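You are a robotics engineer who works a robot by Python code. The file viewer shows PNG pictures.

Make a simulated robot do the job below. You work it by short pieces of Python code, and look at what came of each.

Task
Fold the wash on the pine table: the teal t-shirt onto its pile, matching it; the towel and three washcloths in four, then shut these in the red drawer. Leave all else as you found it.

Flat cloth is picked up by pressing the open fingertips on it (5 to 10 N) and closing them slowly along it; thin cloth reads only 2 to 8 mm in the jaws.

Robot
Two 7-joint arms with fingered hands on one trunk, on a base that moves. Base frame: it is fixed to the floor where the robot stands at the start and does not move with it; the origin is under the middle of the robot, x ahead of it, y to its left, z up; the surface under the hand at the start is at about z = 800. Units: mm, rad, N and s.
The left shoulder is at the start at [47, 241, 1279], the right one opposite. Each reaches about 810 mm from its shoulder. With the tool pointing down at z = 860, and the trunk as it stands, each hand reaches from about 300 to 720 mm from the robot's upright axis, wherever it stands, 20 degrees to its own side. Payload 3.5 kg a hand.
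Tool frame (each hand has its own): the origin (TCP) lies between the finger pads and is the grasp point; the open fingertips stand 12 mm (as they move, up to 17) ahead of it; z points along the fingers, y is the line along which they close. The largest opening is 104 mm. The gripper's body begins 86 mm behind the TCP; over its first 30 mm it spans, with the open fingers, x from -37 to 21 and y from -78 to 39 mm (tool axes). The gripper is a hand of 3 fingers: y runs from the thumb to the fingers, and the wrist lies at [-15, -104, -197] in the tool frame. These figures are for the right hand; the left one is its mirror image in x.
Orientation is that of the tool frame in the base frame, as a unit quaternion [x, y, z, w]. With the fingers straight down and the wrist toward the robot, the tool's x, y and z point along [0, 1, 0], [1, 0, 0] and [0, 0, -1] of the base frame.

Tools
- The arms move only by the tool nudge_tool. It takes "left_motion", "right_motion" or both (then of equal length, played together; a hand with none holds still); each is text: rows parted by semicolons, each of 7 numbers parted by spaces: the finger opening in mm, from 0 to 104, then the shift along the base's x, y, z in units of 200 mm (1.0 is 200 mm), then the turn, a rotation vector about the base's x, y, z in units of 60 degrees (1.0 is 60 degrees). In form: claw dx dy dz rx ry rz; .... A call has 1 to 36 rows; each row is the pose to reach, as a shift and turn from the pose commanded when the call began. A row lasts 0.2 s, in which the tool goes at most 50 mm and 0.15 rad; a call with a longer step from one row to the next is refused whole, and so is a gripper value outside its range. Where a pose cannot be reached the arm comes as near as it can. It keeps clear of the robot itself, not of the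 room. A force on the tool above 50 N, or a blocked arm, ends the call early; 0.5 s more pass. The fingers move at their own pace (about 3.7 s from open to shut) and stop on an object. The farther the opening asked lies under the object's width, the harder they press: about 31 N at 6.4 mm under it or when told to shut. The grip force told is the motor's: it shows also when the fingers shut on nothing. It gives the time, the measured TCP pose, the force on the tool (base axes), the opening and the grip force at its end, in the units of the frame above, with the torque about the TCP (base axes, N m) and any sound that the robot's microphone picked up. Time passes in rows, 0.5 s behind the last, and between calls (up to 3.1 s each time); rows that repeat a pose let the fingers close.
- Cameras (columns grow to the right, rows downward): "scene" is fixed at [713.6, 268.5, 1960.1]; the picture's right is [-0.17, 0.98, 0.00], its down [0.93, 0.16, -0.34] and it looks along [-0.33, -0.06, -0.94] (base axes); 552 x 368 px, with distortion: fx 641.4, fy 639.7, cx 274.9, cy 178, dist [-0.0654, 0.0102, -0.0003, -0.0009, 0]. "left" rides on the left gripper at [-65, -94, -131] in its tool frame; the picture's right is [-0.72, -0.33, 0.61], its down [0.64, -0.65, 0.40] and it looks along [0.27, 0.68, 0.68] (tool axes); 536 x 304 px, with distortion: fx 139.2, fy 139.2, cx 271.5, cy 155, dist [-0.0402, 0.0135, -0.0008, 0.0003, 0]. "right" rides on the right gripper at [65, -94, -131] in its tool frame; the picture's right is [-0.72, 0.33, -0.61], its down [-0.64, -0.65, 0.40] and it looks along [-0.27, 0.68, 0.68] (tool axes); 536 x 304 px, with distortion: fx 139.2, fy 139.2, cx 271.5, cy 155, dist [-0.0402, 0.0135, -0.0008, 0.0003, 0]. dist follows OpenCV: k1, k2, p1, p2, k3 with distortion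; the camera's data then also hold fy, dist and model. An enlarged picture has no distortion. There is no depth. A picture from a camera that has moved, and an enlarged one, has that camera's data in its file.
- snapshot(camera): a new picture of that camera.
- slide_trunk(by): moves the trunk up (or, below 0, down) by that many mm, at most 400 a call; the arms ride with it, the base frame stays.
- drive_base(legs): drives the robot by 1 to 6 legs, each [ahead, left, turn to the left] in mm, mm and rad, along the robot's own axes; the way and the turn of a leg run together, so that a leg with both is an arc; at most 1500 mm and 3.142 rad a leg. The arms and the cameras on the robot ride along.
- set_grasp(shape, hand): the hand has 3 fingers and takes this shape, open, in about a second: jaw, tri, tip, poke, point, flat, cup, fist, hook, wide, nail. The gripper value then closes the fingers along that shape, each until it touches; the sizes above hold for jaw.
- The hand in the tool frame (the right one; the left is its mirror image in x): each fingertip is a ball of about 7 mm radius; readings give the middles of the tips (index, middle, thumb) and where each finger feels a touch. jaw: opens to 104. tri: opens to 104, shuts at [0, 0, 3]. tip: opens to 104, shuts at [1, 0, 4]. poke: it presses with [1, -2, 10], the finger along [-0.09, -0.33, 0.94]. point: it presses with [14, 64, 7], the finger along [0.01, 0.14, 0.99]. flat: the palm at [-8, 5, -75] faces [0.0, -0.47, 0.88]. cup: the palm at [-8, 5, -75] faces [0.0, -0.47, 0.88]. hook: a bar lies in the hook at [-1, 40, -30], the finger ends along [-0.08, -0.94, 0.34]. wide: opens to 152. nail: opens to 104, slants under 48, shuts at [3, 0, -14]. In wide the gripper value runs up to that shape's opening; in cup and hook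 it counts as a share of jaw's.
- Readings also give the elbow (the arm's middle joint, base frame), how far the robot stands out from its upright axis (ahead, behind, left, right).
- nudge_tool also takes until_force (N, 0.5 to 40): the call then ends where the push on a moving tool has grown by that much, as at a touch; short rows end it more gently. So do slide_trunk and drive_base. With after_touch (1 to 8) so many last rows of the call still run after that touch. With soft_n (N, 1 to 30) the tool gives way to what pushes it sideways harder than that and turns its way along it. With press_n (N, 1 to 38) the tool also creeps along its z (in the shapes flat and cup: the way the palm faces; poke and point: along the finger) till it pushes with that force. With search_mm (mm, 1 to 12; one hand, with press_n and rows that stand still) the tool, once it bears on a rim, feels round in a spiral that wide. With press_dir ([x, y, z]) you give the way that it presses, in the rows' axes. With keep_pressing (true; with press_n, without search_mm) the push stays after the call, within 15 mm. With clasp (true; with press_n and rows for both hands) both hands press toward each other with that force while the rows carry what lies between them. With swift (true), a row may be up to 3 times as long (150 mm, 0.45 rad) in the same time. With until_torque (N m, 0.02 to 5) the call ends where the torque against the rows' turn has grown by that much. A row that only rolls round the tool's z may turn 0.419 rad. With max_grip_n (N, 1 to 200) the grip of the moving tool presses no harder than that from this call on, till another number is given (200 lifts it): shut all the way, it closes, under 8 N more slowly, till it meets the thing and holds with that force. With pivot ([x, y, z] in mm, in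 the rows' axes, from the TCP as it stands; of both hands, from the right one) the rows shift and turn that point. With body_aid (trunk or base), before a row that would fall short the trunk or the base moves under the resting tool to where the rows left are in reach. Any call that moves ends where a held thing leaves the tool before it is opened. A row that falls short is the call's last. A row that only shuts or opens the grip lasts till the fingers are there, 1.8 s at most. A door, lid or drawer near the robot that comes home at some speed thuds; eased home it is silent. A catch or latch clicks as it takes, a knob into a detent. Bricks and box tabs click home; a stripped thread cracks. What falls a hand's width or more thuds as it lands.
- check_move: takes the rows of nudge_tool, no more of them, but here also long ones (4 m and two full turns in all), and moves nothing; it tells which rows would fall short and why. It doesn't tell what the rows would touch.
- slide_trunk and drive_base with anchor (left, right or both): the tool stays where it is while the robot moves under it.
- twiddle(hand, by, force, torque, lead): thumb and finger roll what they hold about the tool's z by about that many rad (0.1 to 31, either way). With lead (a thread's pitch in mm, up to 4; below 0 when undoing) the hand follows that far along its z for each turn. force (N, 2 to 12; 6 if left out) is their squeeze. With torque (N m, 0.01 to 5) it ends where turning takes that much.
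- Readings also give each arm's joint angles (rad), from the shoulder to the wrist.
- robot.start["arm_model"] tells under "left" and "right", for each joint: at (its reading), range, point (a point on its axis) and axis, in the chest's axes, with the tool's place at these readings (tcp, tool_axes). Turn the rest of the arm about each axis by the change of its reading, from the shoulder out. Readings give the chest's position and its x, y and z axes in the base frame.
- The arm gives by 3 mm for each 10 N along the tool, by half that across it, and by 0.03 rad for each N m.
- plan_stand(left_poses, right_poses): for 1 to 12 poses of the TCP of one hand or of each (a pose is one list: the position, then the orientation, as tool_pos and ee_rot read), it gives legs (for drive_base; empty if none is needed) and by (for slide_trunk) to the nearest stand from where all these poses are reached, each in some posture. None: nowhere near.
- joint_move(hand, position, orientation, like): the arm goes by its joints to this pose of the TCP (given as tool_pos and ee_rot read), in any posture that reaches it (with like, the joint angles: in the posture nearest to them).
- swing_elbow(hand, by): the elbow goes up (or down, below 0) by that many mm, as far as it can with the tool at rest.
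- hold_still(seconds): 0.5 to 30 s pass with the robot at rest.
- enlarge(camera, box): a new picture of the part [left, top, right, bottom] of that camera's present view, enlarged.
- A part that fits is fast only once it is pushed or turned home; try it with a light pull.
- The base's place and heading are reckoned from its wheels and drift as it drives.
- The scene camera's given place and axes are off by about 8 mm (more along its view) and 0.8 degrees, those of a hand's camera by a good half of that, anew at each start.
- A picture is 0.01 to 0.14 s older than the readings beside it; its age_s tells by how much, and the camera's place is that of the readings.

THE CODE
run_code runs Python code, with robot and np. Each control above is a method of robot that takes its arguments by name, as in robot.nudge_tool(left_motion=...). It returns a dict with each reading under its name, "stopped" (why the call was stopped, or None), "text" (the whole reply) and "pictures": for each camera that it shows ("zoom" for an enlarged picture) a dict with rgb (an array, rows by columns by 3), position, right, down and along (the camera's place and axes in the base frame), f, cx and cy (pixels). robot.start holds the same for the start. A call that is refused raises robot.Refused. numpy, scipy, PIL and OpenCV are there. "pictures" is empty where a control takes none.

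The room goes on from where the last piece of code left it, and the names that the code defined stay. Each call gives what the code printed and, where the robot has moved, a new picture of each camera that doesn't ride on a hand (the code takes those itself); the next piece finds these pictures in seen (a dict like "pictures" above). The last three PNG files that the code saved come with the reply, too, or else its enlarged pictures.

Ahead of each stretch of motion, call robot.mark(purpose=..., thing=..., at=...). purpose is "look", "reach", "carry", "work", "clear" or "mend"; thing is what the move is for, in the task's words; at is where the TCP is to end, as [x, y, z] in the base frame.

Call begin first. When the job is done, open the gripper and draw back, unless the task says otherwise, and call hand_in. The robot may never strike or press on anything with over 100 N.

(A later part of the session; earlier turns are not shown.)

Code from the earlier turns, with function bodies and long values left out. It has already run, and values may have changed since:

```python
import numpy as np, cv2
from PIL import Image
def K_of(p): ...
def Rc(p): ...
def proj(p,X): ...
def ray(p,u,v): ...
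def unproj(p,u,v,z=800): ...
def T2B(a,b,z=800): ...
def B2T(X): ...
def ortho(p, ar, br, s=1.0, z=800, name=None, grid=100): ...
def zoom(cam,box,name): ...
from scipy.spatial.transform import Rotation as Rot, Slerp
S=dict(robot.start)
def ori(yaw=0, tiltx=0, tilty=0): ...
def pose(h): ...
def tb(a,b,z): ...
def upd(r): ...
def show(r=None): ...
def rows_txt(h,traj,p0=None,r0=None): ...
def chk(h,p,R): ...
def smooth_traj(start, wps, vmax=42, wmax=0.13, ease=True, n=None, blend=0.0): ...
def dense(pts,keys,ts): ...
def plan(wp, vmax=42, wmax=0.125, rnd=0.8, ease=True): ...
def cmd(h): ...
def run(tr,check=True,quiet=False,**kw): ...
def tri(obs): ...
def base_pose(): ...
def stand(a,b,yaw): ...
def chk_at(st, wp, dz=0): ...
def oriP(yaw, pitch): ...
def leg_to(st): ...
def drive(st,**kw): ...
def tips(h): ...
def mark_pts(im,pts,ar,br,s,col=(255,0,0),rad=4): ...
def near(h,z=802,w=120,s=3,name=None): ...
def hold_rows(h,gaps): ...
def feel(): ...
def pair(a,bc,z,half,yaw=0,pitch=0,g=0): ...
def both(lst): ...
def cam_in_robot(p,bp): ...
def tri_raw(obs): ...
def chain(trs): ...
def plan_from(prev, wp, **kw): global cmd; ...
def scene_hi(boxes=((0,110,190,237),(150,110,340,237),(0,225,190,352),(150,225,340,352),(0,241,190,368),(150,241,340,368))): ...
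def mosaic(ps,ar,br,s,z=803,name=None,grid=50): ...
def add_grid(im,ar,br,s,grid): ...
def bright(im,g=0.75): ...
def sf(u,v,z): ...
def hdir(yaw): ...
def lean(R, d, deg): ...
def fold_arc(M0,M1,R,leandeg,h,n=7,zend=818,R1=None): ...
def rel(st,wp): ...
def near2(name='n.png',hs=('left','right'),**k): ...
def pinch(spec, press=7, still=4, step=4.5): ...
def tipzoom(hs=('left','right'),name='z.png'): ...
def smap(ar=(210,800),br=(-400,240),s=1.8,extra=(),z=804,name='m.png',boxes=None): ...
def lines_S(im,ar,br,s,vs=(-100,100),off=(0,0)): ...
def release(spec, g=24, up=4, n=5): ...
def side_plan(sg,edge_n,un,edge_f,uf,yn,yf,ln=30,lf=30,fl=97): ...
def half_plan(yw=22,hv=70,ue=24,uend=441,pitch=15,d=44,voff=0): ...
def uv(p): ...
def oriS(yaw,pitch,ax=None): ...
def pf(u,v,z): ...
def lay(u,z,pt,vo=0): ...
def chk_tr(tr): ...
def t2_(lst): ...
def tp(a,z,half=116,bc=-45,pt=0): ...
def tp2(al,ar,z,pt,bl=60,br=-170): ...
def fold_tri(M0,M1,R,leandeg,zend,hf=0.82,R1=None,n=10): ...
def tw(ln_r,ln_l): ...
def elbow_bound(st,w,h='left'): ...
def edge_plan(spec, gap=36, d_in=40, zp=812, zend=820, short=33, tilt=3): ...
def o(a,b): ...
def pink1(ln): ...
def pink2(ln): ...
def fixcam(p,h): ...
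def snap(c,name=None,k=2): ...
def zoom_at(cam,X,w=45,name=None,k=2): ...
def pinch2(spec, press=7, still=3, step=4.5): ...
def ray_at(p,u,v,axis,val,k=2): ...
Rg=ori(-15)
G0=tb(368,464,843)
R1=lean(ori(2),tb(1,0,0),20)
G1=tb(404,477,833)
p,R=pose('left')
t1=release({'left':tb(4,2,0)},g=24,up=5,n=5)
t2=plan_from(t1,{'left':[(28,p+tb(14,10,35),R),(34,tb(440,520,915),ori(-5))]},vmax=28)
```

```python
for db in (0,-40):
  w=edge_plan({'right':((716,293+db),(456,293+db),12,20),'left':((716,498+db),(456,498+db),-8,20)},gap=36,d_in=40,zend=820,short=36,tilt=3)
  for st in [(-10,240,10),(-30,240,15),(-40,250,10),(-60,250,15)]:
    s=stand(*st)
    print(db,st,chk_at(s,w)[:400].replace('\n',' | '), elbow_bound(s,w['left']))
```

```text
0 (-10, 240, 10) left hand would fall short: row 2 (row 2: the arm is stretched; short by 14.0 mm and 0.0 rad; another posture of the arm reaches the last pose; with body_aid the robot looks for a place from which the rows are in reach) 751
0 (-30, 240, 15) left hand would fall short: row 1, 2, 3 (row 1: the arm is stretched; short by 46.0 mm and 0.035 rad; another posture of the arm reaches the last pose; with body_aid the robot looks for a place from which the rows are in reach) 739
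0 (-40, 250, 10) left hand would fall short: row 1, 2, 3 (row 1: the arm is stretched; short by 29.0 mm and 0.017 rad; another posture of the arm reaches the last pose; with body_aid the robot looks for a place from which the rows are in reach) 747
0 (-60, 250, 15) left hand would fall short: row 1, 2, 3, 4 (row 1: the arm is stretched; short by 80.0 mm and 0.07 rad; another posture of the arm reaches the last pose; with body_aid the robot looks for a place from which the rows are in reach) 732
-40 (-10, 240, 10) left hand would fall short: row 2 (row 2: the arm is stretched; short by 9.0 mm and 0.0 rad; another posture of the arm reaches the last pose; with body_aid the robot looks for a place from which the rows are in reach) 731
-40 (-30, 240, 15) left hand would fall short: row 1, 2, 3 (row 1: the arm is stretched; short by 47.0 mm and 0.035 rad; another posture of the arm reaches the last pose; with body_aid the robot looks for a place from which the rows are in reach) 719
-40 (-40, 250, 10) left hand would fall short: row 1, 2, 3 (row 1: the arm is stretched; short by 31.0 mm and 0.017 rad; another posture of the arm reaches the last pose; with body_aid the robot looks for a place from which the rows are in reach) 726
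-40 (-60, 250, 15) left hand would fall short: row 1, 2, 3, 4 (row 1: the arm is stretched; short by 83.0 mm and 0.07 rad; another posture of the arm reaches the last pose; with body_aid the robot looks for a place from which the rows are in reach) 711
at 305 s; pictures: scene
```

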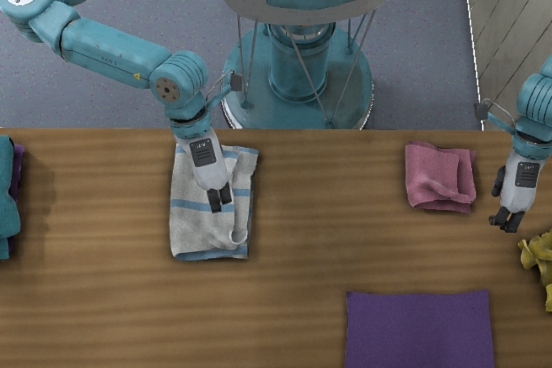

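```python
for db in (-20,):
  w=edge_plan({'right':((712,293+db),(452,293+db),12,20),'left':((712,498+db),(452,498+db),-8,20)},gap=36,d_in=40,zend=820,short=36,tilt=3)
  for st in [(0,235,5),(-10,235,5),(0,240,8),(-10,245,3)]:
    s=stand(*st)
    w2=edge_plan({'left':((535,268+db),(535,523+db),-95,22)},gap=44,d_in=47,zend=824,short=36,tilt=8)
    print(db,st,chk_at(s,w)[:200].replace('\n',' | '), elbow_bound(s,w['left']),chk_at(s,w2)[:200].replace('\n',' | '), elbow_bound(s,w2['left']))
print(S['how far the robot stands out'] if 'how far the robot stands out' in S else [k for k in S])
```

```text
-20 (0, 235, 5) every row is in reach 747 every row is in reach 674
-20 (-10, 235, 5) every row is in reach 744 every row is in reach 664
-20 (0, 240, 8) every row is in reach 748 every row is in reach 667
-20 (-10, 245, 3) every row is in reach 750 every row is in reach 678
['stopped', 'text', 'time', 'left_tool_pos', 'left_ee_rot', 'left_contact_force', 'left_torque', 'left_finger_gap', 'left_grip_force', 'left_shape', 'left_fingertips', 'left_joint angles', 'left_elbow', 'right_tool_pos', 'right_ee_rot', 'right_contact_force', 'right_torque', 'right_finger_gap', 'right_grip_force', 'right_shape', 'right_fingertips', 'right_joint angles', 'right_elbow', 'trunk travel left (down, up)', 'robot x, y, heading', 'stands out', 'chest position', 'chest axes', 'pictures', 'arm_model', "right joints allow a turn about the tool's z of", "left joints allow a turn about the tool's z of", 'left_mean force', 'right_mean force', 'right_touch', 'stopped in row 9 (right hand)', 'left_touch']
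at 305 s; pictures: scene
```

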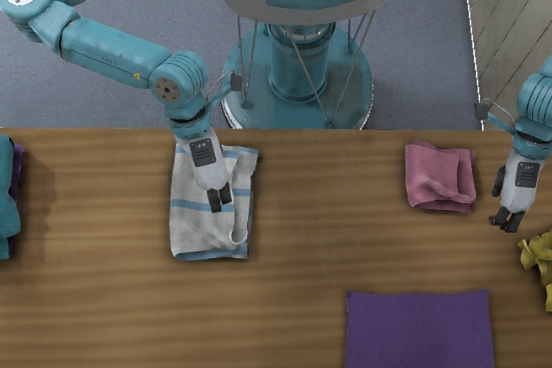

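```python
st=stand(-8,226.7,5)
w=edge_plan({'right':((712,273),(452,273),12,20),'left':((712,478),(452,478),-8,20)},gap=36,d_in=40,zend=820,short=36,tilt=3)
print(chk_at(st,w))
hov={'right':[(26,tb(603,298,885),ori(12))],'left':[(26,tb(603,494,885),ori(-8))]}
pre=rel(st,hov)
print({h:np.round(B2T(v[0][1])) for h,v in pre.items()})
robot.mark(purpose='reach',thing='purple washcloth',at=list(map(float,hov['left'][0][1])))
run(plan(pre,vmax=40))
drive(st)
near2('n.png',z=803)
```

```text
every row is in reach
{'right': array([452., 285., 885.]), 'left': array([452., 481., 885.])}
t 307.3 stopped None base [-194.1, 183.0, 0.261] trunk [-227.0, 528.0]
  left T [452.4 480.4 884.4] F [0.4, -0.1, 0.5] gap 26.1 grip 0.2 elb [ 125.  674. 1108.] q [1.677, 0.78, -1.6, 1.592, 1.087, -0.962, 0.74]
  right T [451.6 284.7 885.2] F [-0.3, 0.4, 0.1] gap 24.1 grip 0.1 elb [ 249.  -10. 1082.] q [1.602, 0.159, -1.492, 1.374, 0.82, -1.306, 1.15]
t 308.9 stopped None base [-46.9, 222.5, 0.258] trunk [-227.0, 527.0]
  left T [603.9 492.4 884.1] F [0.1, 0.0, -0.5] gap 26.4 grip 0.2 elb [ 276.  685. 1108.] q [1.677, 0.78, -1.6, 1.592, 1.087, -0.962, 0.74]
  right T [602.7 296.6 884.1] F [-0.4, 0.6, 0.2] gap 24.1 grip 0.0 elb [3.990e+02 1.000e+00 1.082e+03] q [1.6, 0.161, -1.492, 1.375, 0.817, -1.304, 1.152]
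  base T [ -7.6 227.3   0. ] 4.78
at 309 s; pictures: scene, n.png
```

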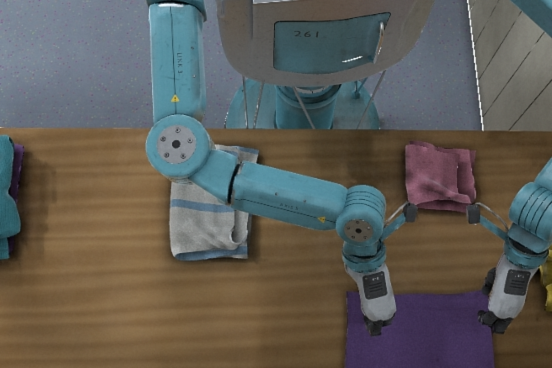

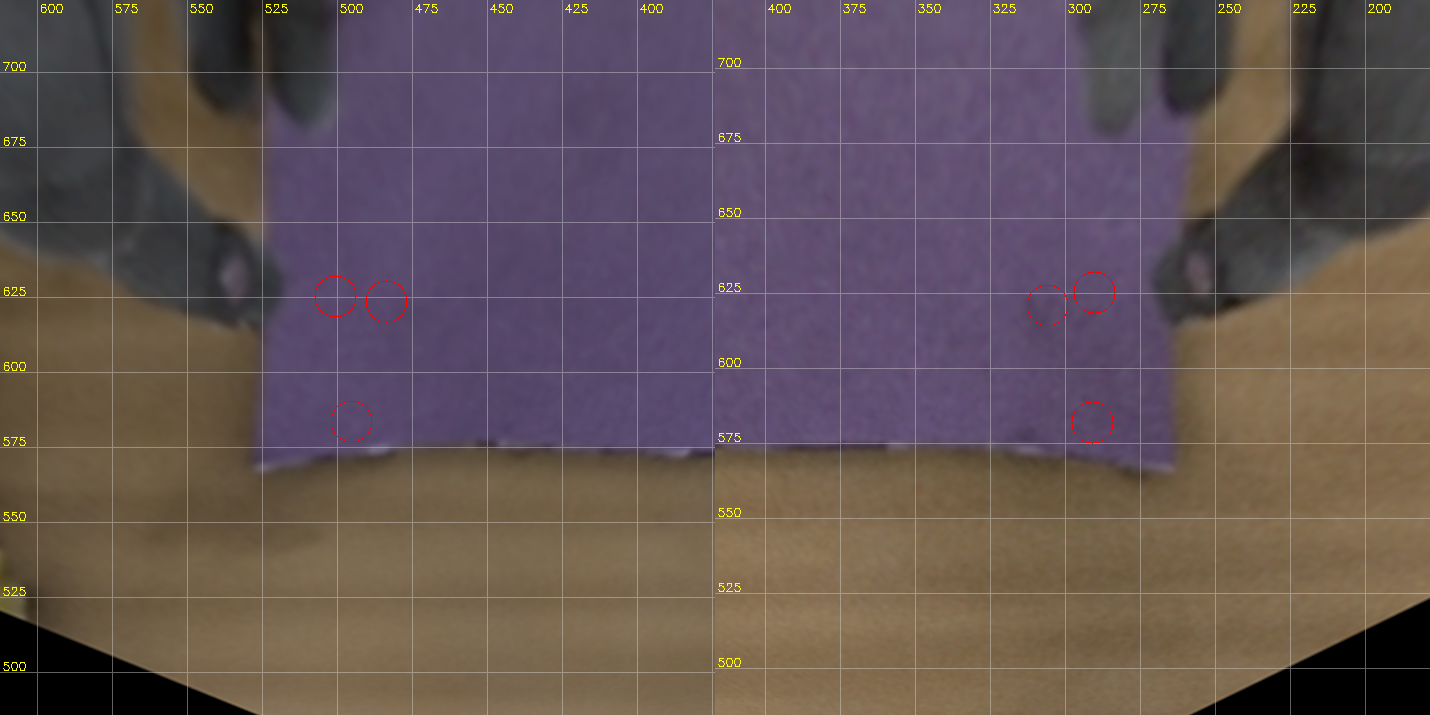

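```python
P={'right':tb(608,297,817),'left':tb(608,493,817)}; RR={'right':ori(12),'left':ori(-8)}
robot.mark(purpose='reach',thing='purple washcloth',at=list(map(float,P['left'])))
run(plan({h:[(26,P[h],RR[h])] for h in P},vmax=26),quiet=True)
D={'right':tb(-116,-17,0),'left':tb(-123,-17,0)}
robot.mark(purpose='carry',thing='purple washcloth',at=list(map(float,P['left']+D['left'])))
tr={}
ss=np.cumsum([0,0,0,0,.4,.8]+[1]*7+[.8,.4]); ss=ss/ss[-1]
for h in P:
    p,R=pose(h); tr[h]=[(26,p+D[h]*s,R) for s in ss]
run(tr,press_n=5)
near2('n.png',z=803)
```

```text
t 314.4 stopped None base [-46.4, 222.7, 0.258] trunk [-227.0, 527.0]
  left T [486.2 476.1 814.5] F [3.1, 0.5, 5.2] gap 24.4 grip 0.3 elb [ 218.  725. 1066.] q [1.429, 0.99, -1.588, 2.07, 0.684, -1.03, 1.094]
  right T [493.3 280.2 814. ] F [1.3, 2.1, 5.3] gap 20.5 grip 1.9 elb [ 381.  -37. 1020.] q [1.389, 0.279, -1.555, 1.822, 0.555, -1.477, 1.443]
at 314 s; pictures: scene, n.png
```

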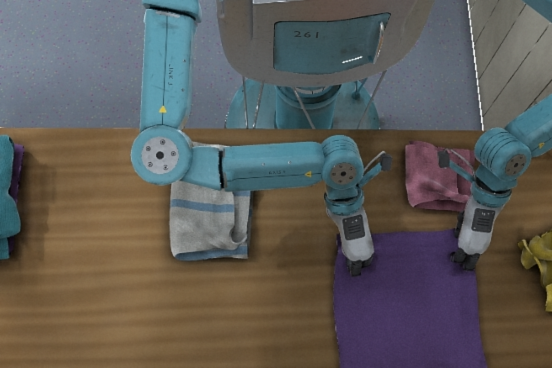

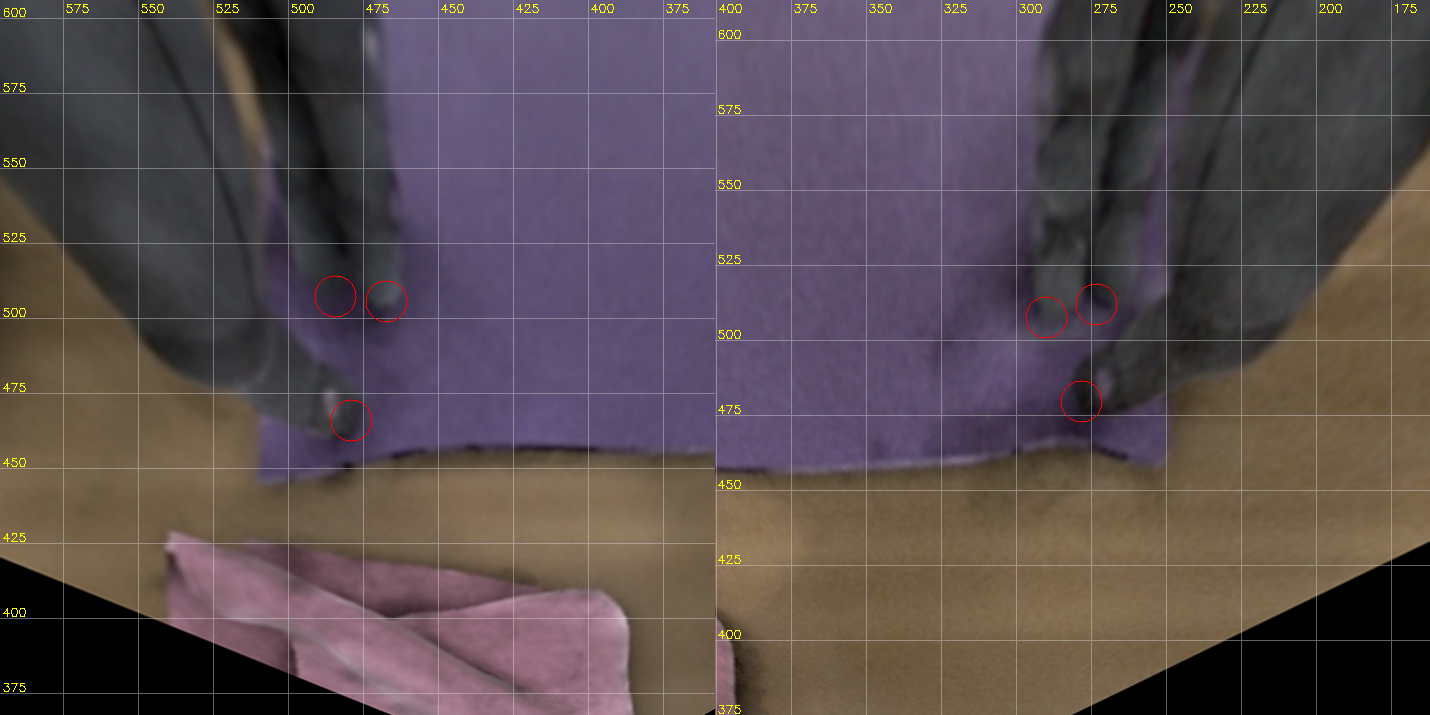

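```python
w=edge_plan({'right':((716,270),(456,274),12,20),'left':((710,482),(448,484),-8,20)},gap=36,d_in=40,zend=820,short=36,tilt=3)
robot.mark(purpose='reach',thing='purple washcloth',at=list(map(float,w['left'][1][1])))
wp={}
for h in w:
    p,R=pose(h); wp[h]=[(26,p+[0,0,28],R),(30,(p+w[h][0][1])/2*[1,1,0]+[0,0,866],R),(36,w[h][0][1]-[0,0,12],w[h][0][2])]
run(plan(wp,vmax=40))
near2('n.png',z=803)
```

```text
t 317.1 stopped None base [-46.4, 222.7, 0.258] trunk [-227.0, 527.0]
  left T [693.4 484.  851.8] F [-0.1, -0.6, -0.1] gap 34.6 grip 0.1 elb [ 336.  592. 1080.] q [1.581, 0.405, -1.457, 0.885, 1.237, -0.927, 0.321]
  right T [699.3 266.3 851.2] F [-1.0, 0.6, -0.3] gap 36.6 grip 0.0 elb [ 392.   59. 1073.] q [1.559, -0.035, -1.375, 0.665, 0.932, -1.044, 0.667]
at 317 s; pictures: scene, n.png
```

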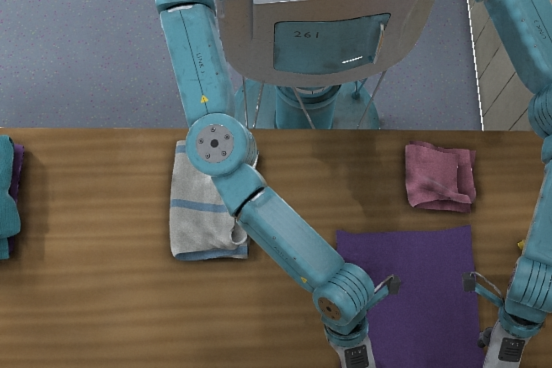

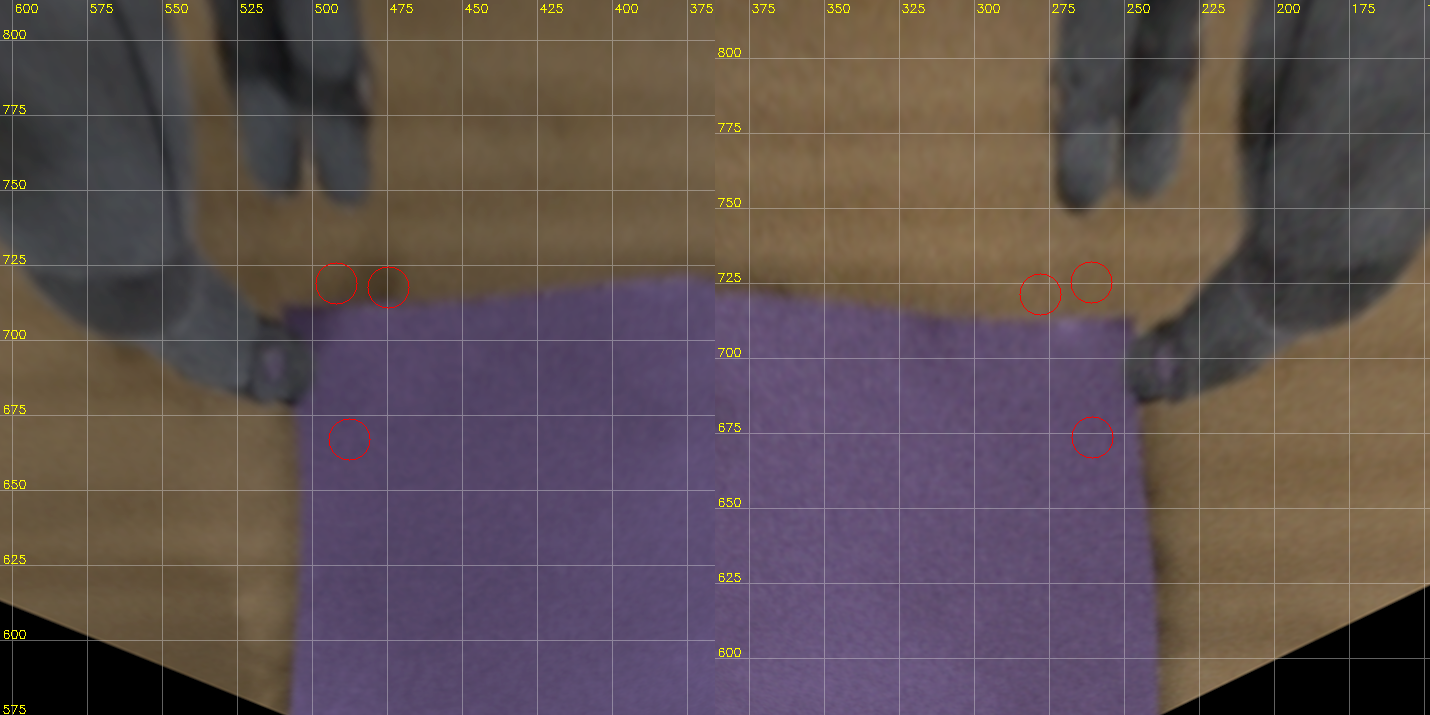

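```python
w=edge_plan({'right':((713,274),(457,281),12,20),'left':((711,481),(450,486),-8,20)},gap=36,d_in=40,zend=820,short=36,tilt=3)
run(plan({h:[(36,w[h][1][1]+[0,0,7],w[h][1][2])] for h in w},vmax=22),quiet=True)
pinch({h:(36,w[h][2][1]-w[h][1][1]) for h in w},press=7,still=3)
robot.mark(purpose='work',thing='purple washcloth',at=list(map(float,w['left'][-1][1])))
if min(S['left_finger_gap'],S['right_finger_gap'])>1.5:
    run(plan({h:w[h][3:8] for h in w},vmax=26))
tipzoom()
zoom_at('scene',tb(560,380,820),w=110,name='s.png')
```

```text
t 321.2 stopped None base [-51.9, 221.2, 0.264] trunk [-227.0, 527.0]
  left T [678.9 482.1 811.7] F [2.0, -4.6, 8.0] gap 2.6 grip 31.6 elb [ 327.  602. 1062.] q [1.518, 0.445, -1.506, 0.956, 1.206, -0.834, 0.38]
  right T [680.9 268.1 813. ] F [3.2, 2.9, 7.8] gap 4.3 grip 31.0 elb [ 389.   44. 1048.] q [1.475, 0.014, -1.401, 0.791, 0.843, -1.019, 0.778]
    right [[6.9, 10.1, 4.0], [-10.3, 6.3, 2.4], [2.4, -4.4, 0.6]] [-0.03, -0.09, -0.1]
    left [[-8.5, 10.4, 3.9], [12.1, 4.7, 1.4], [0.0, -1.1, -0.7]] [-0.11, -0.02, -0.03]
t 323.1 stopped None base [-51.9, 221.3, 0.264] trunk [-227.0, 527.0]
  left T [580.7 489.5 889.4] F [1.2, -2.5, -0.4] gap 2.6 grip 31.1 elb [ 250.  708. 1091.] q [1.576, 0.892, -1.515, 1.834, 0.813, -0.983, 0.927]
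  right T [585.  270.4 888.5] F [-1.6, 4.3, 0.8] gap 4.0 grip 30.5 elb [ 395.  -35. 1059.] q [1.518, 0.278, -1.456, 1.653, 0.586, -1.412, 1.25]
at 323 s; pictures: scene, z.png, s.png
```

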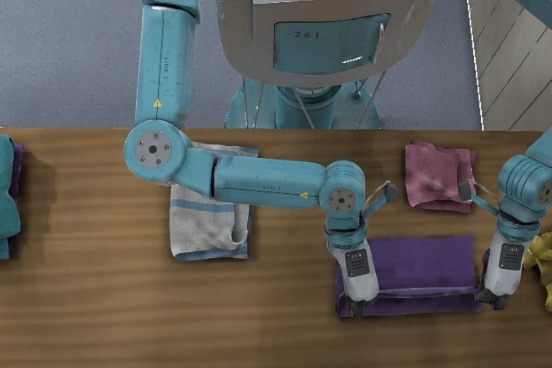

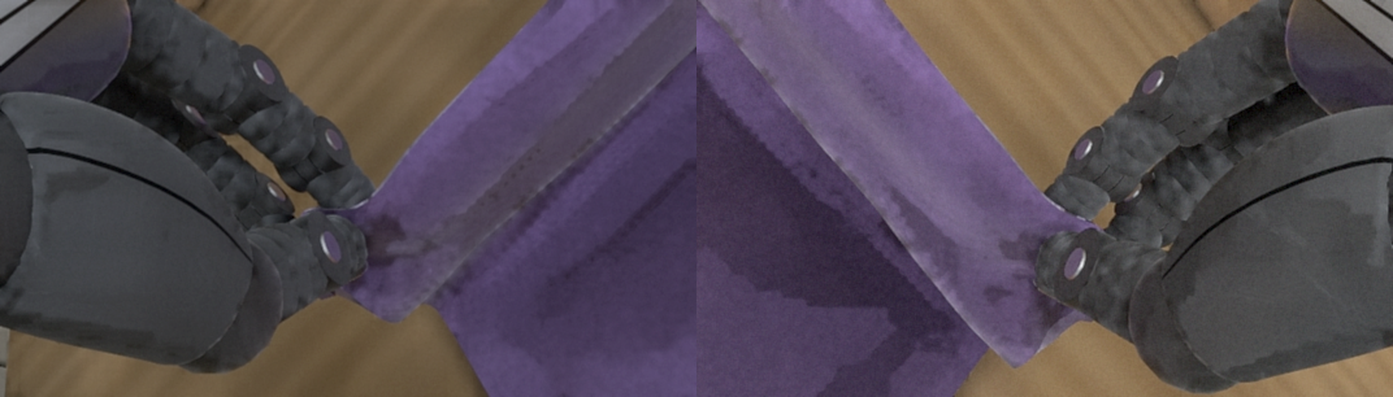

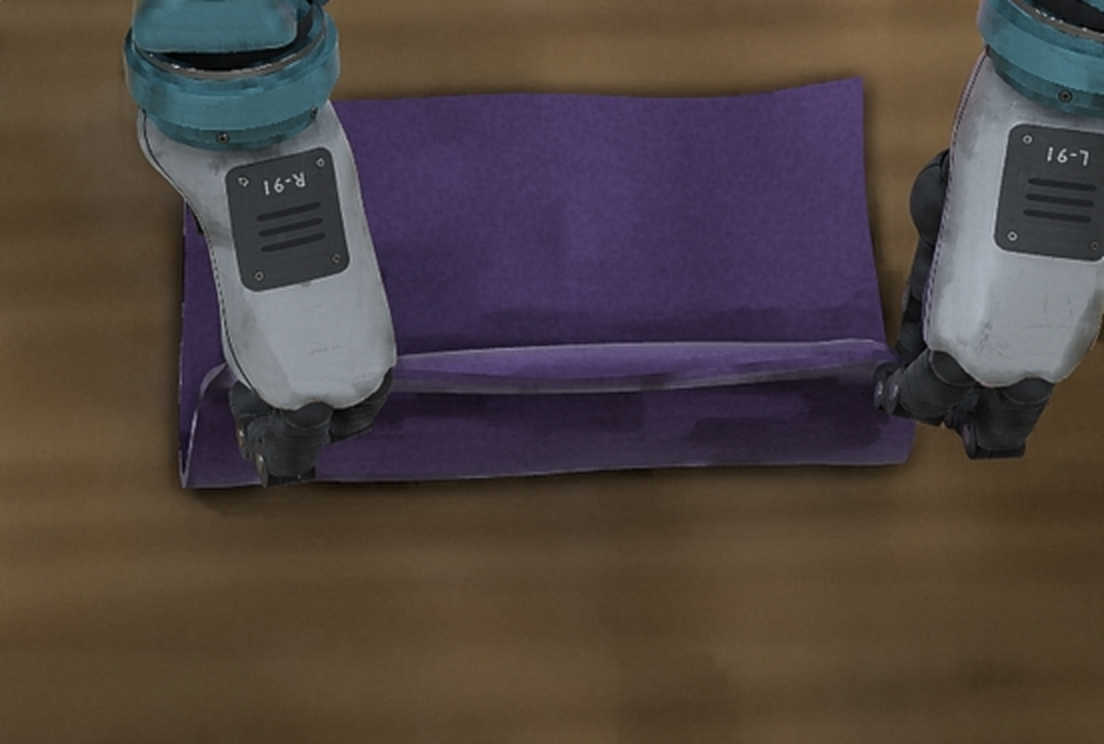

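```python
ims=[ortho(snap(h),(420,640),br,3,z=803,grid=25) for h,br in (('left',(380,560)),('right',(210,390)))]
Image.fromarray(bright(np.hstack(ims))).save('n.png')
smap(ar=(400,660),br=(200,560),s=2.6,name='m.png',boxes=((310,200,500,327),))
```

```text
at 323 s; pictures: n.png, m.png
```

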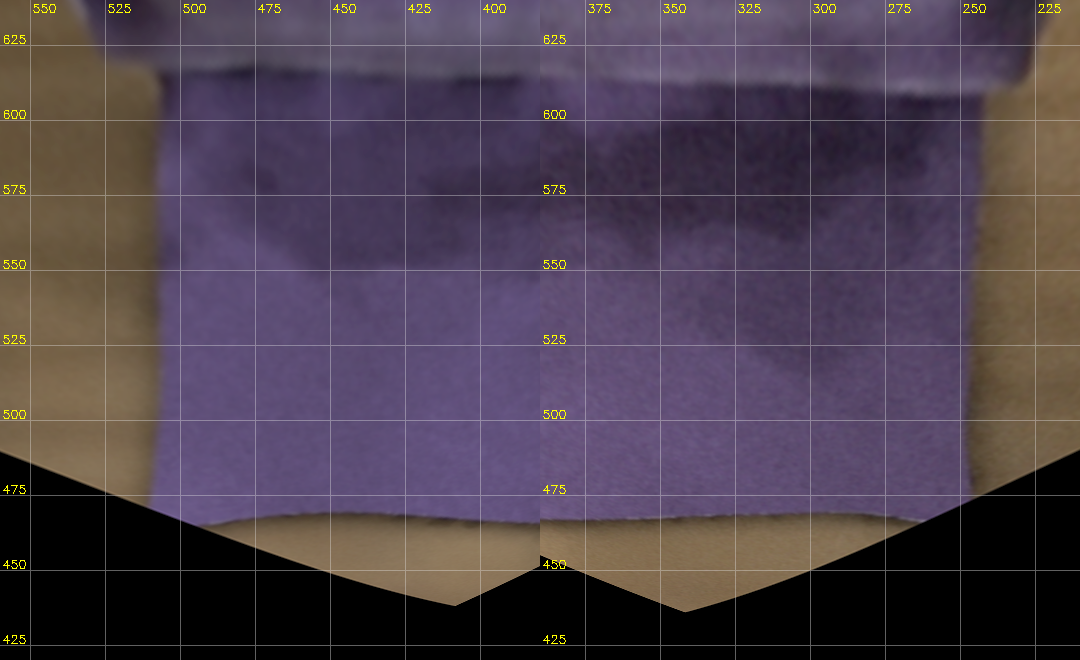

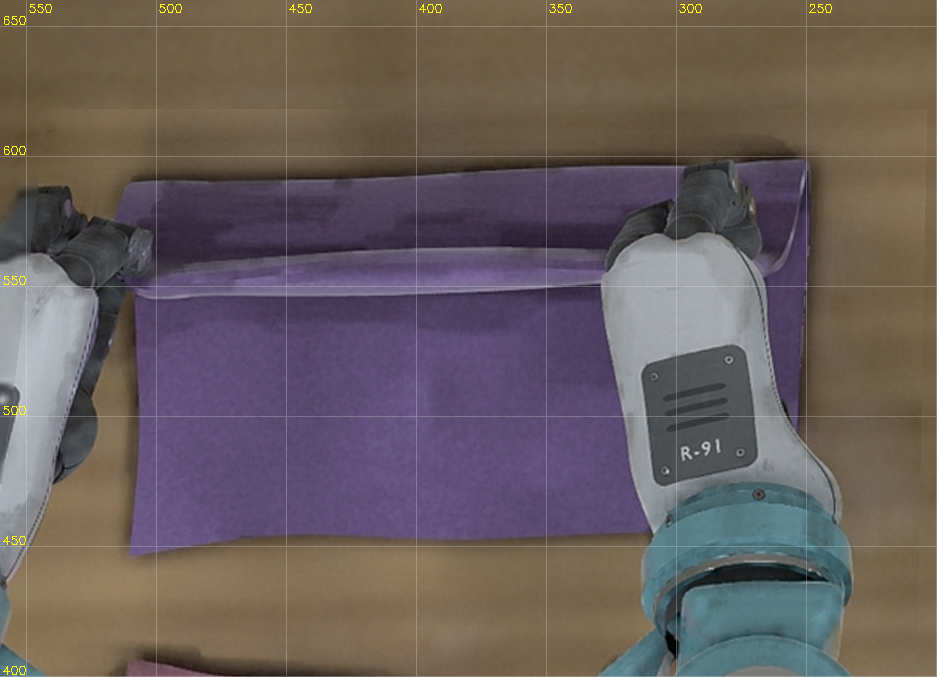

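```python
dd={'left':tb(15,-1,0),'right':tb(11,2,0)}
wp={h:[(g,p+dd[h]*min(1,(k+1)/3),R) for k,(g,p,R) in enumerate(w[h][8:])] for h in w}
print({h:np.round(B2T(wp[h][-1][1])) for h in wp})
run(plan(wp,vmax=24))
near2('n.png',z=806)
```

```text
{'right': array([504., 274., 820.]), 'left': array([501., 488., 820.])}
t 325.0 stopped None base [-51.9, 221.3, 0.264] trunk [-227.0, 527.0]
  left T [500.6 489.5 820.4] F [1.6, -0.3, 0.3] gap 2.6 grip 30.9 elb [ 181.  739. 1042.] q [1.21, 1.082, -1.518, 2.168, 0.101, -0.939, 1.342]
  right T [504.6 273.2 820. ] F [-0.2, 2.0, 1.8] gap 3.0 grip 31.2 elb [ 374.  -37. 1002.] q [1.333, 0.276, -1.681, 1.925, 0.12, -1.593, 1.55]
at 325 s; pictures: scene, n.png
```

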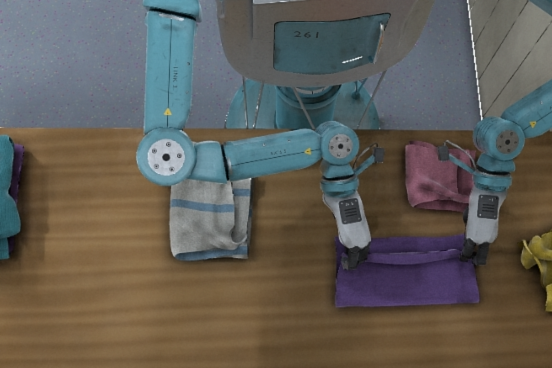

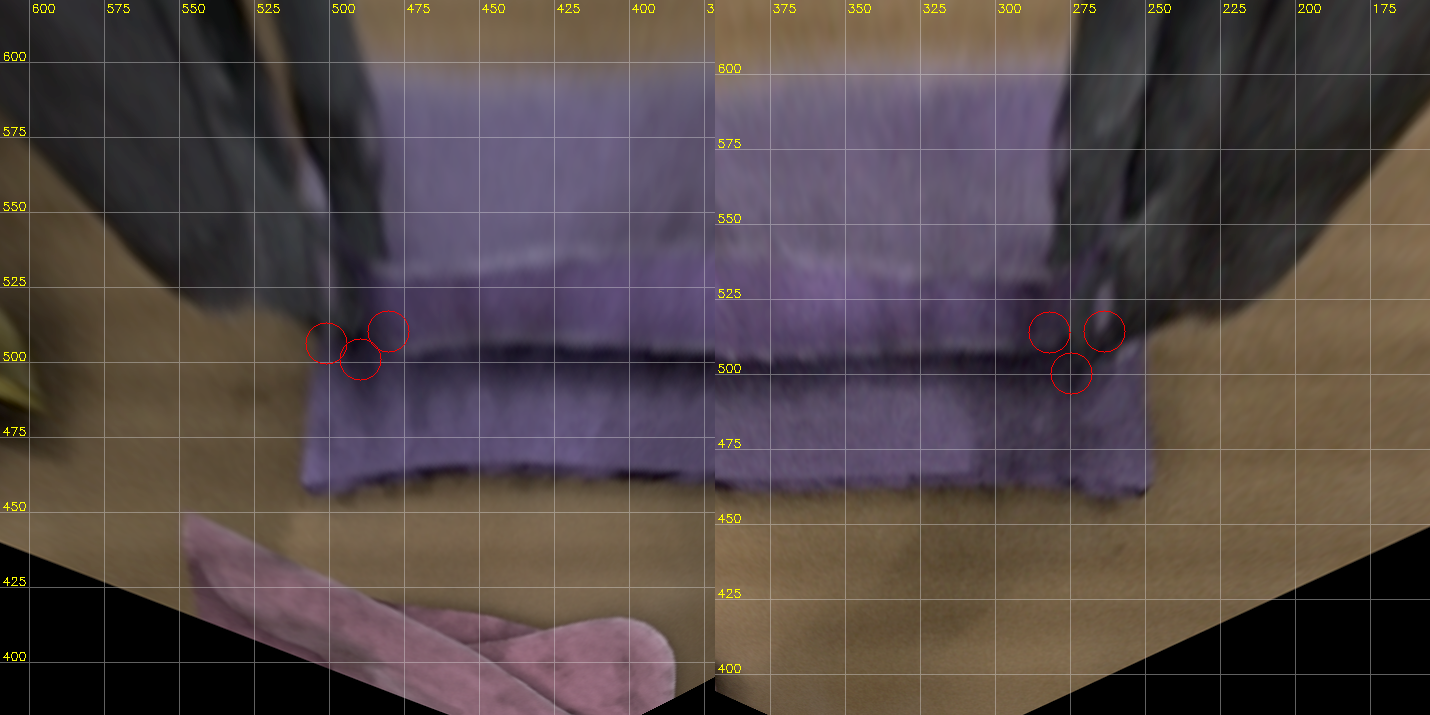

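```python
t1=release({h:tb(-3,0,0) for h in ('left','right')},g=24,up=6,n=5)
pl,Rl=pose('left'); pr,Rr=pose('right')
w2=edge_plan({'left':((545,250),(545,508),-92,22)},gap=44,d_in=47,zend=824,short=30,tilt=8)['left']
wp={'left':[(28,pl+tb(-12,0,45),Rl),(38,tb(510,420,895),ori(-45)),(44,w2[0][1]+[0,0,0],w2[0][2])],
    'right':[(28,pr+tb(-12,0,45),Rr),(34,tb(500,130,915),ori(14)),(35,tb(520,20,935),ori(15))]}
robot.mark(purpose='clear',thing='purple washcloth',at=list(map(float,wp['left'][0][1])))
t2=plan_from(t1,wp,vmax=38)
print(len(t2['left']))
run(chain([t1,t2]))
near2('n.png',hs=('left',),z=806)
smap(ar=(400,660),br=(200,560),s=2.6,name='m.png',boxes=((310,200,500,327),))
```

```text
15
t 329.4 stopped None base [-52.0, 221.3, 0.264] trunk [-227.0, 527.0]
  left T [545.7 268.9 866.1] F [-0.5, -0.6, 0.1] gap 42.9 grip 0.1 elb [ 356.  531. 1094.] q [1.644, 0.195, -1.552, 1.114, 1.843, -1.164, -0.862]
  right T [520.3  19.5 934.4] F [-1.2, 1.4, 0.5] gap 32.3 grip 0.1 elb [ 270. -255. 1100.] q [1.508, 1.145, -1.264, 2.168, 1.038, -1.253, 0.874]
at 329 s; pictures: scene, n.png, m.png
```

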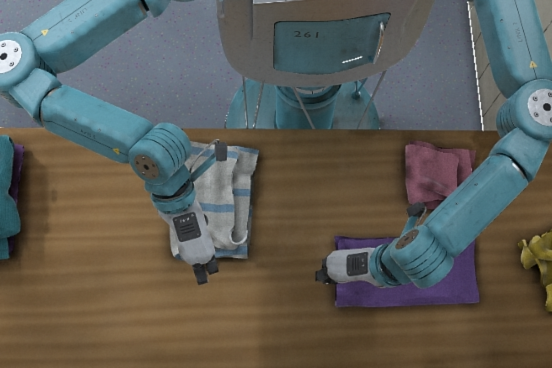

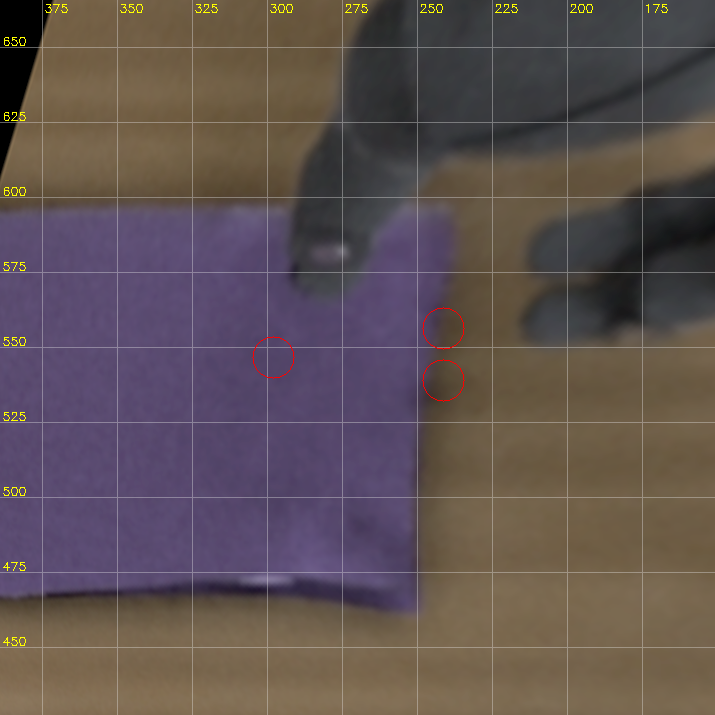

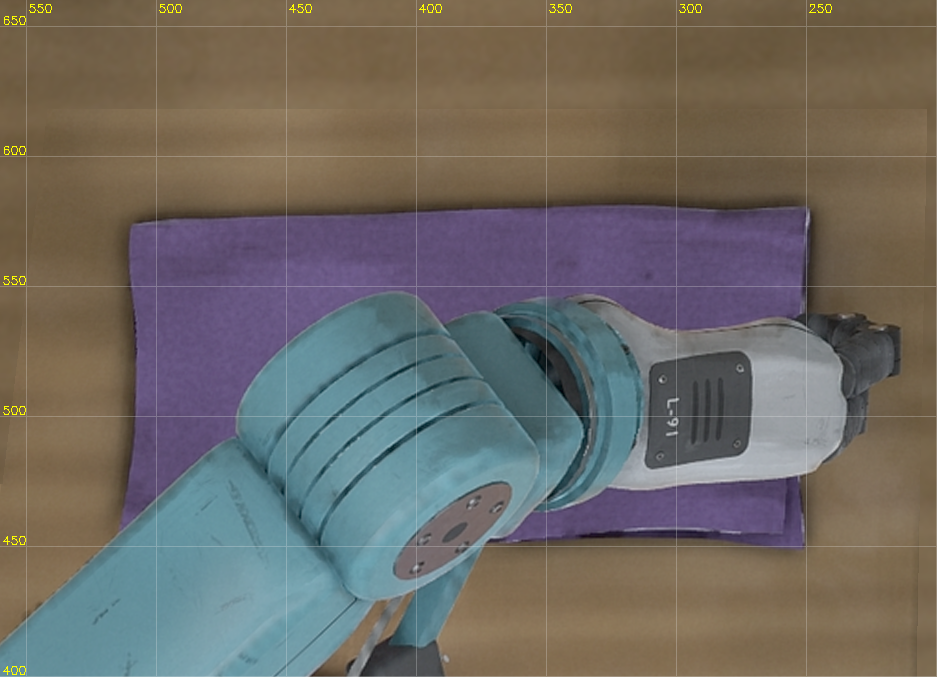

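```python
w2=edge_plan({'left':((549,247),(553,508),-90,26,-80)},gap=40,d_in=43,zend=826,short=30,tilt=8)['left']
print([np.round(B2T(x[1])) for x in w2])
robot.mark(purpose='reach',thing='purple washcloth',at=list(map(float,w2[2][1])))
run(plan({'left':[(40,w2[1][1]+[0,0,8],w2[1][2])]},vmax=22),quiet=True)
pinch2({'left':(40,w2[2][1]-w2[1][1],10)},press=8)
p,R=pose('left')
fw=fold_tri(p,w2[-1][1],R,26+18,826,R1=Rot.from_euler('z',np.radians(10))*R)
robot.mark(purpose='work',thing='purple washcloth',at=list(map(float,fw[-1][1])))
if S['left_finger_gap']>4:
    run(plan({'left':fw[:5]},vmax=26))
tipzoom(('left',))
zoom_at('scene',tb(530,380,830),w=70,name='s.png')
```

```text
[array([549., 263., 867.]), array([549., 263., 812.]), array([549., 283., 812.]), array([549., 303., 835.]), array([550., 322., 858.]), array([550., 342., 882.]), array([550., 361., 898.]), array([550., 381., 899.]), array([551., 400., 895.]), array([551., 420., 877.]), array([551., 439., 860.]), array([552., 459., 843.]), array([552., 478., 826.])]
t 334.0 stopped None base [-51.9, 221.3, 0.264] trunk [-227.0, 527.0]
  left T [549.  280.9 814.3] F [-1.2, -4.5, 7.3] gap 6.3 grip 31.1 elb [ 357.  505. 1078.] q [1.6, 0.108, -1.63, 1.011, 1.716, -1.175, -0.81]
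  right T [519.7  19.4 934.5] F [-0.6, 0.5, 0.7] gap 32.3 grip 0.2 elb [ 270. -255. 1100.] q [1.508, 1.145, -1.265, 2.169, 1.037, -1.253, 0.876]
    left [[543.6, 271.5, 806.8], [560.6, 275.6, 810.2], [547.3, 285.9, 814.0]] [0.01, -0.16, 0.04]
t 335.9 stopped None base [-52.0, 221.3, 0.264] trunk [-227.0, 527.0]
  left T [550.6 382.7 897.3] F [0.3, -0.4, -0.4] gap 4.6 grip 30.7 elb [ 315.  633. 1082.] q [1.571, 0.559, -1.377, 1.25, 1.99, -1.197, -0.993]
  right T [520.1  19.5 934.3] F [-0.2, 0.3, -0.3] gap 32.3 grip 0.1 elb [ 270. -255. 1100.] q [1.508, 1.145, -1.264, 2.169, 1.038, -1.255, 0.876]
at 337 s; pictures: scene, z.png, s.png
```

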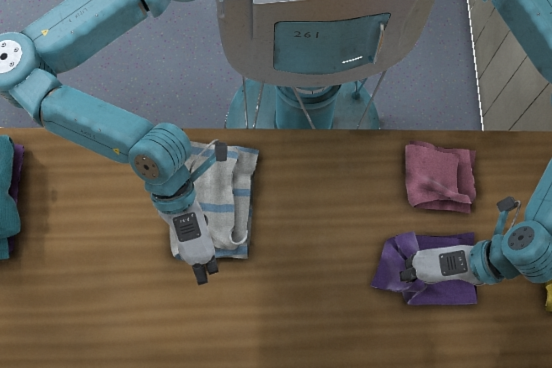

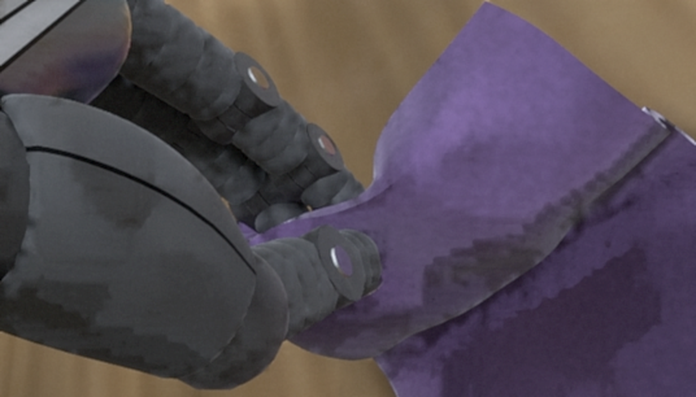

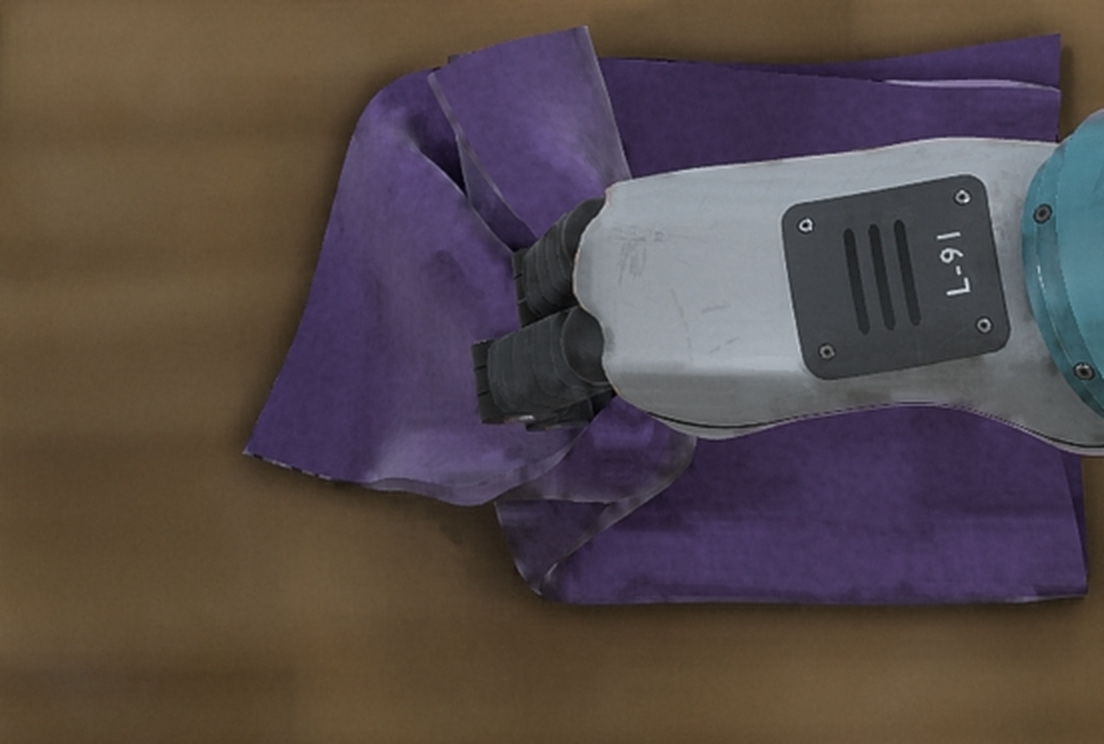

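```python
run(plan({'left':fw[5:]},vmax=24))
near2('n.png',hs=('left',),z=810)
zoom_at('scene',tb(530,420,820),w=75,name='s.png')
snap('left','l.png')
```

```text
t 338.3 stopped None base [-52.0, 221.3, 0.264] trunk [-227.0, 527.0]
  left T [551.8 477.9 826. ] F [1.3, -0.2, -0.5] gap 4.0 grip 30.9 elb [ 290.  637. 1017.] q [1.286, 0.576, -1.126, 0.73, 2.295, -1.426, -1.559]
  right T [519.8  19.7 934.5] F [-0.8, 0.8, -0.4] gap 32.3 grip 0.0 elb [ 270. -254. 1100.] q [1.508, 1.145, -1.264, 2.171, 1.038, -1.257, 0.876]
at 338 s; pictures: scene, n.png, s.png, l.png
```

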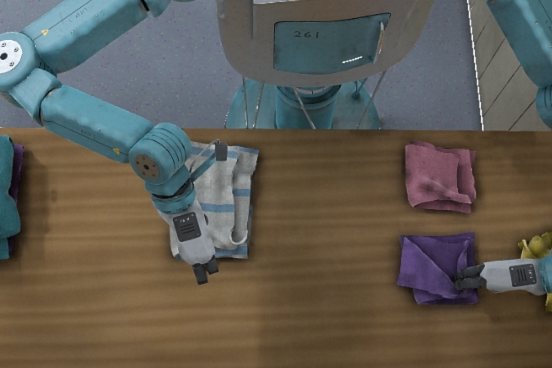

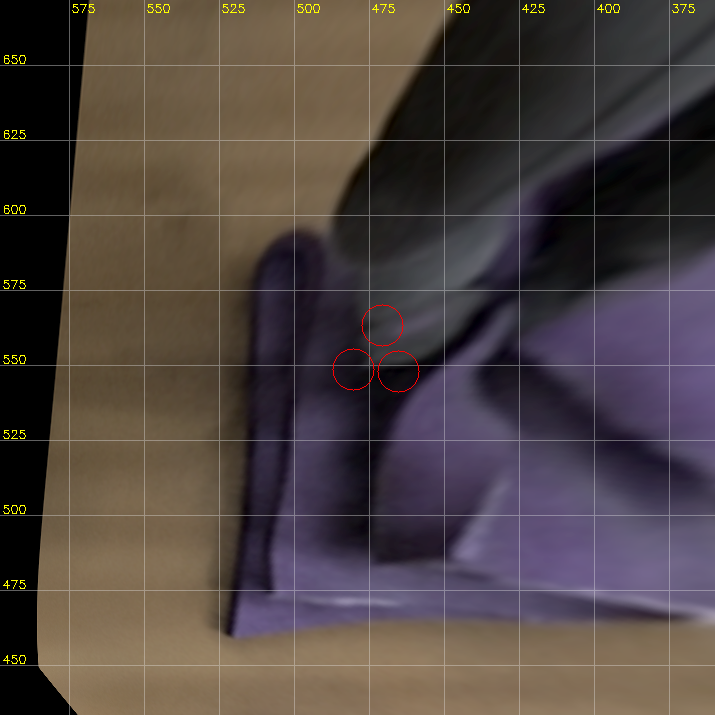

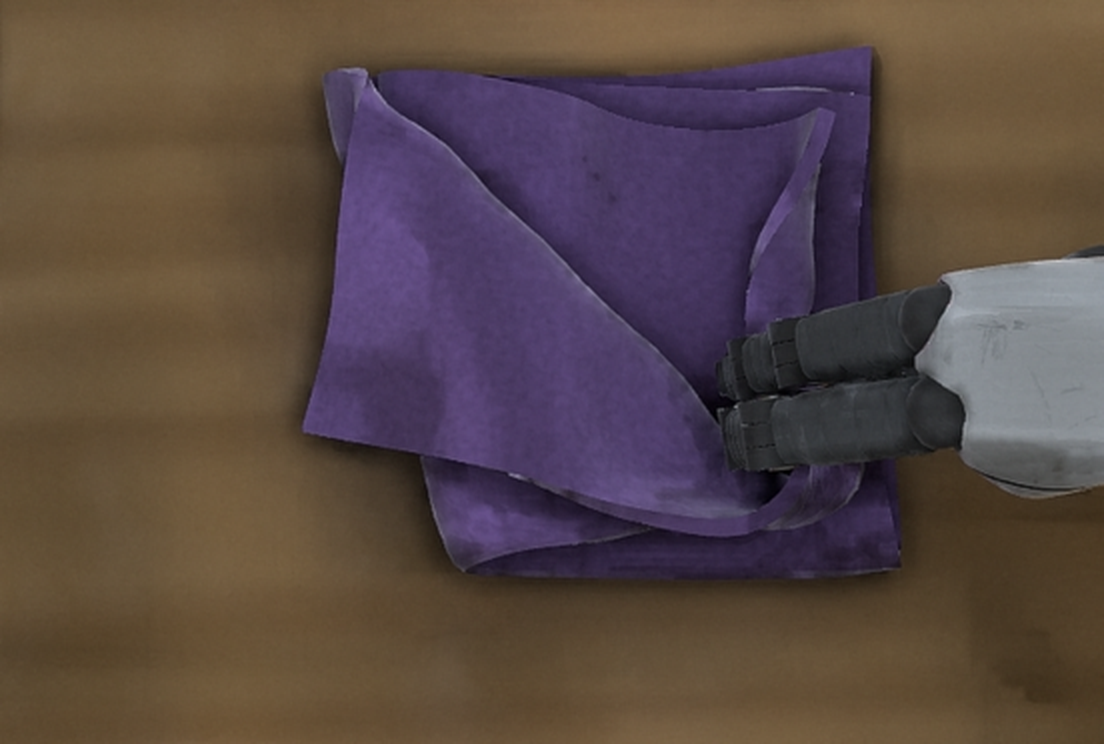

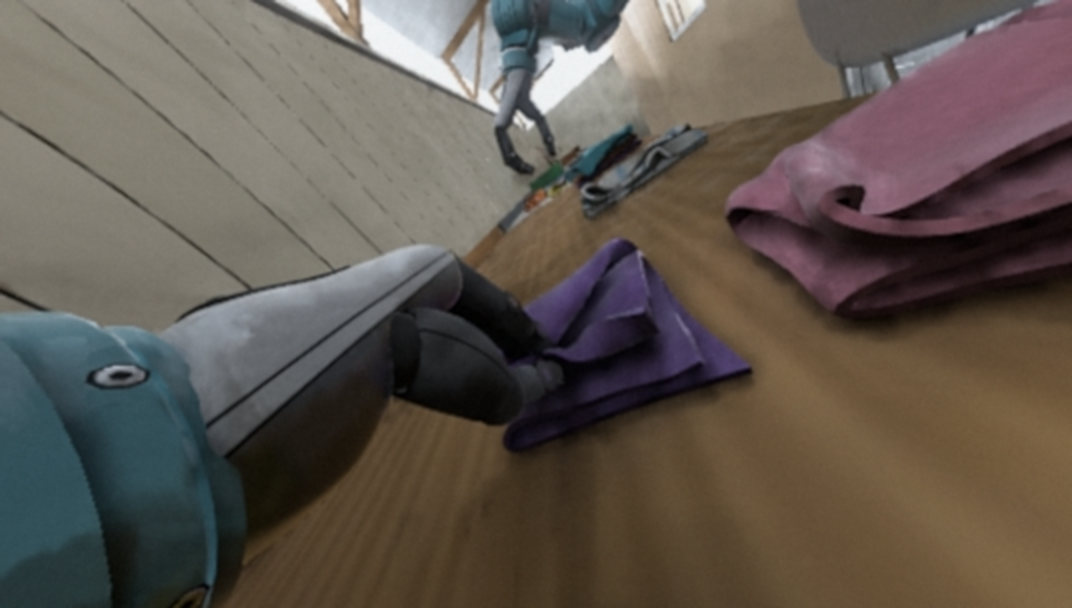

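```python
p,R=pose('left')
robot.mark(purpose='clear',thing='purple washcloth',at=list(map(float,p+tb(0,30,60))))
t1=release({'left':tb(2,9,0)},g=24,up=5,n=5)
t2=plan_from(t1,{'left':[(28,p+tb(3,24,16),R),(32,p+tb(3,26,55),lean(R,tb(0,-1,0),8)),(34,tb(550,400,895),ori(-62))]},vmax=30)
run(chain([t1,t2]))
near2('n.png',hs=('left',),z=812)
zoom_at('scene',tb(530,420,820),w=75,name='s.png')
zl=zoom_at('left',tb(540,400,812),w=75,name='l.png')
```

```text
t 341.1 stopped None base [-52.0, 221.3, 0.264] trunk [-227.0, 527.0]
  left T [550.3 399.5 894.5] F [0.3, 0.0, -0.1] gap 33.3 grip 0.0 elb [ 291.  668. 1098.] q [1.63, 0.702, -1.494, 1.539, 1.712, -0.953, -0.414]
  right T [519.9  19.7 934.4] F [-0.3, 0.6, -0.4] gap 32.3 grip 0.1 elb [ 270. -254. 1100.] q [1.51, 1.145, -1.264, 2.169, 1.038, -1.257, 0.876]
at 341 s; pictures: scene, n.png, s.png, l.png
```

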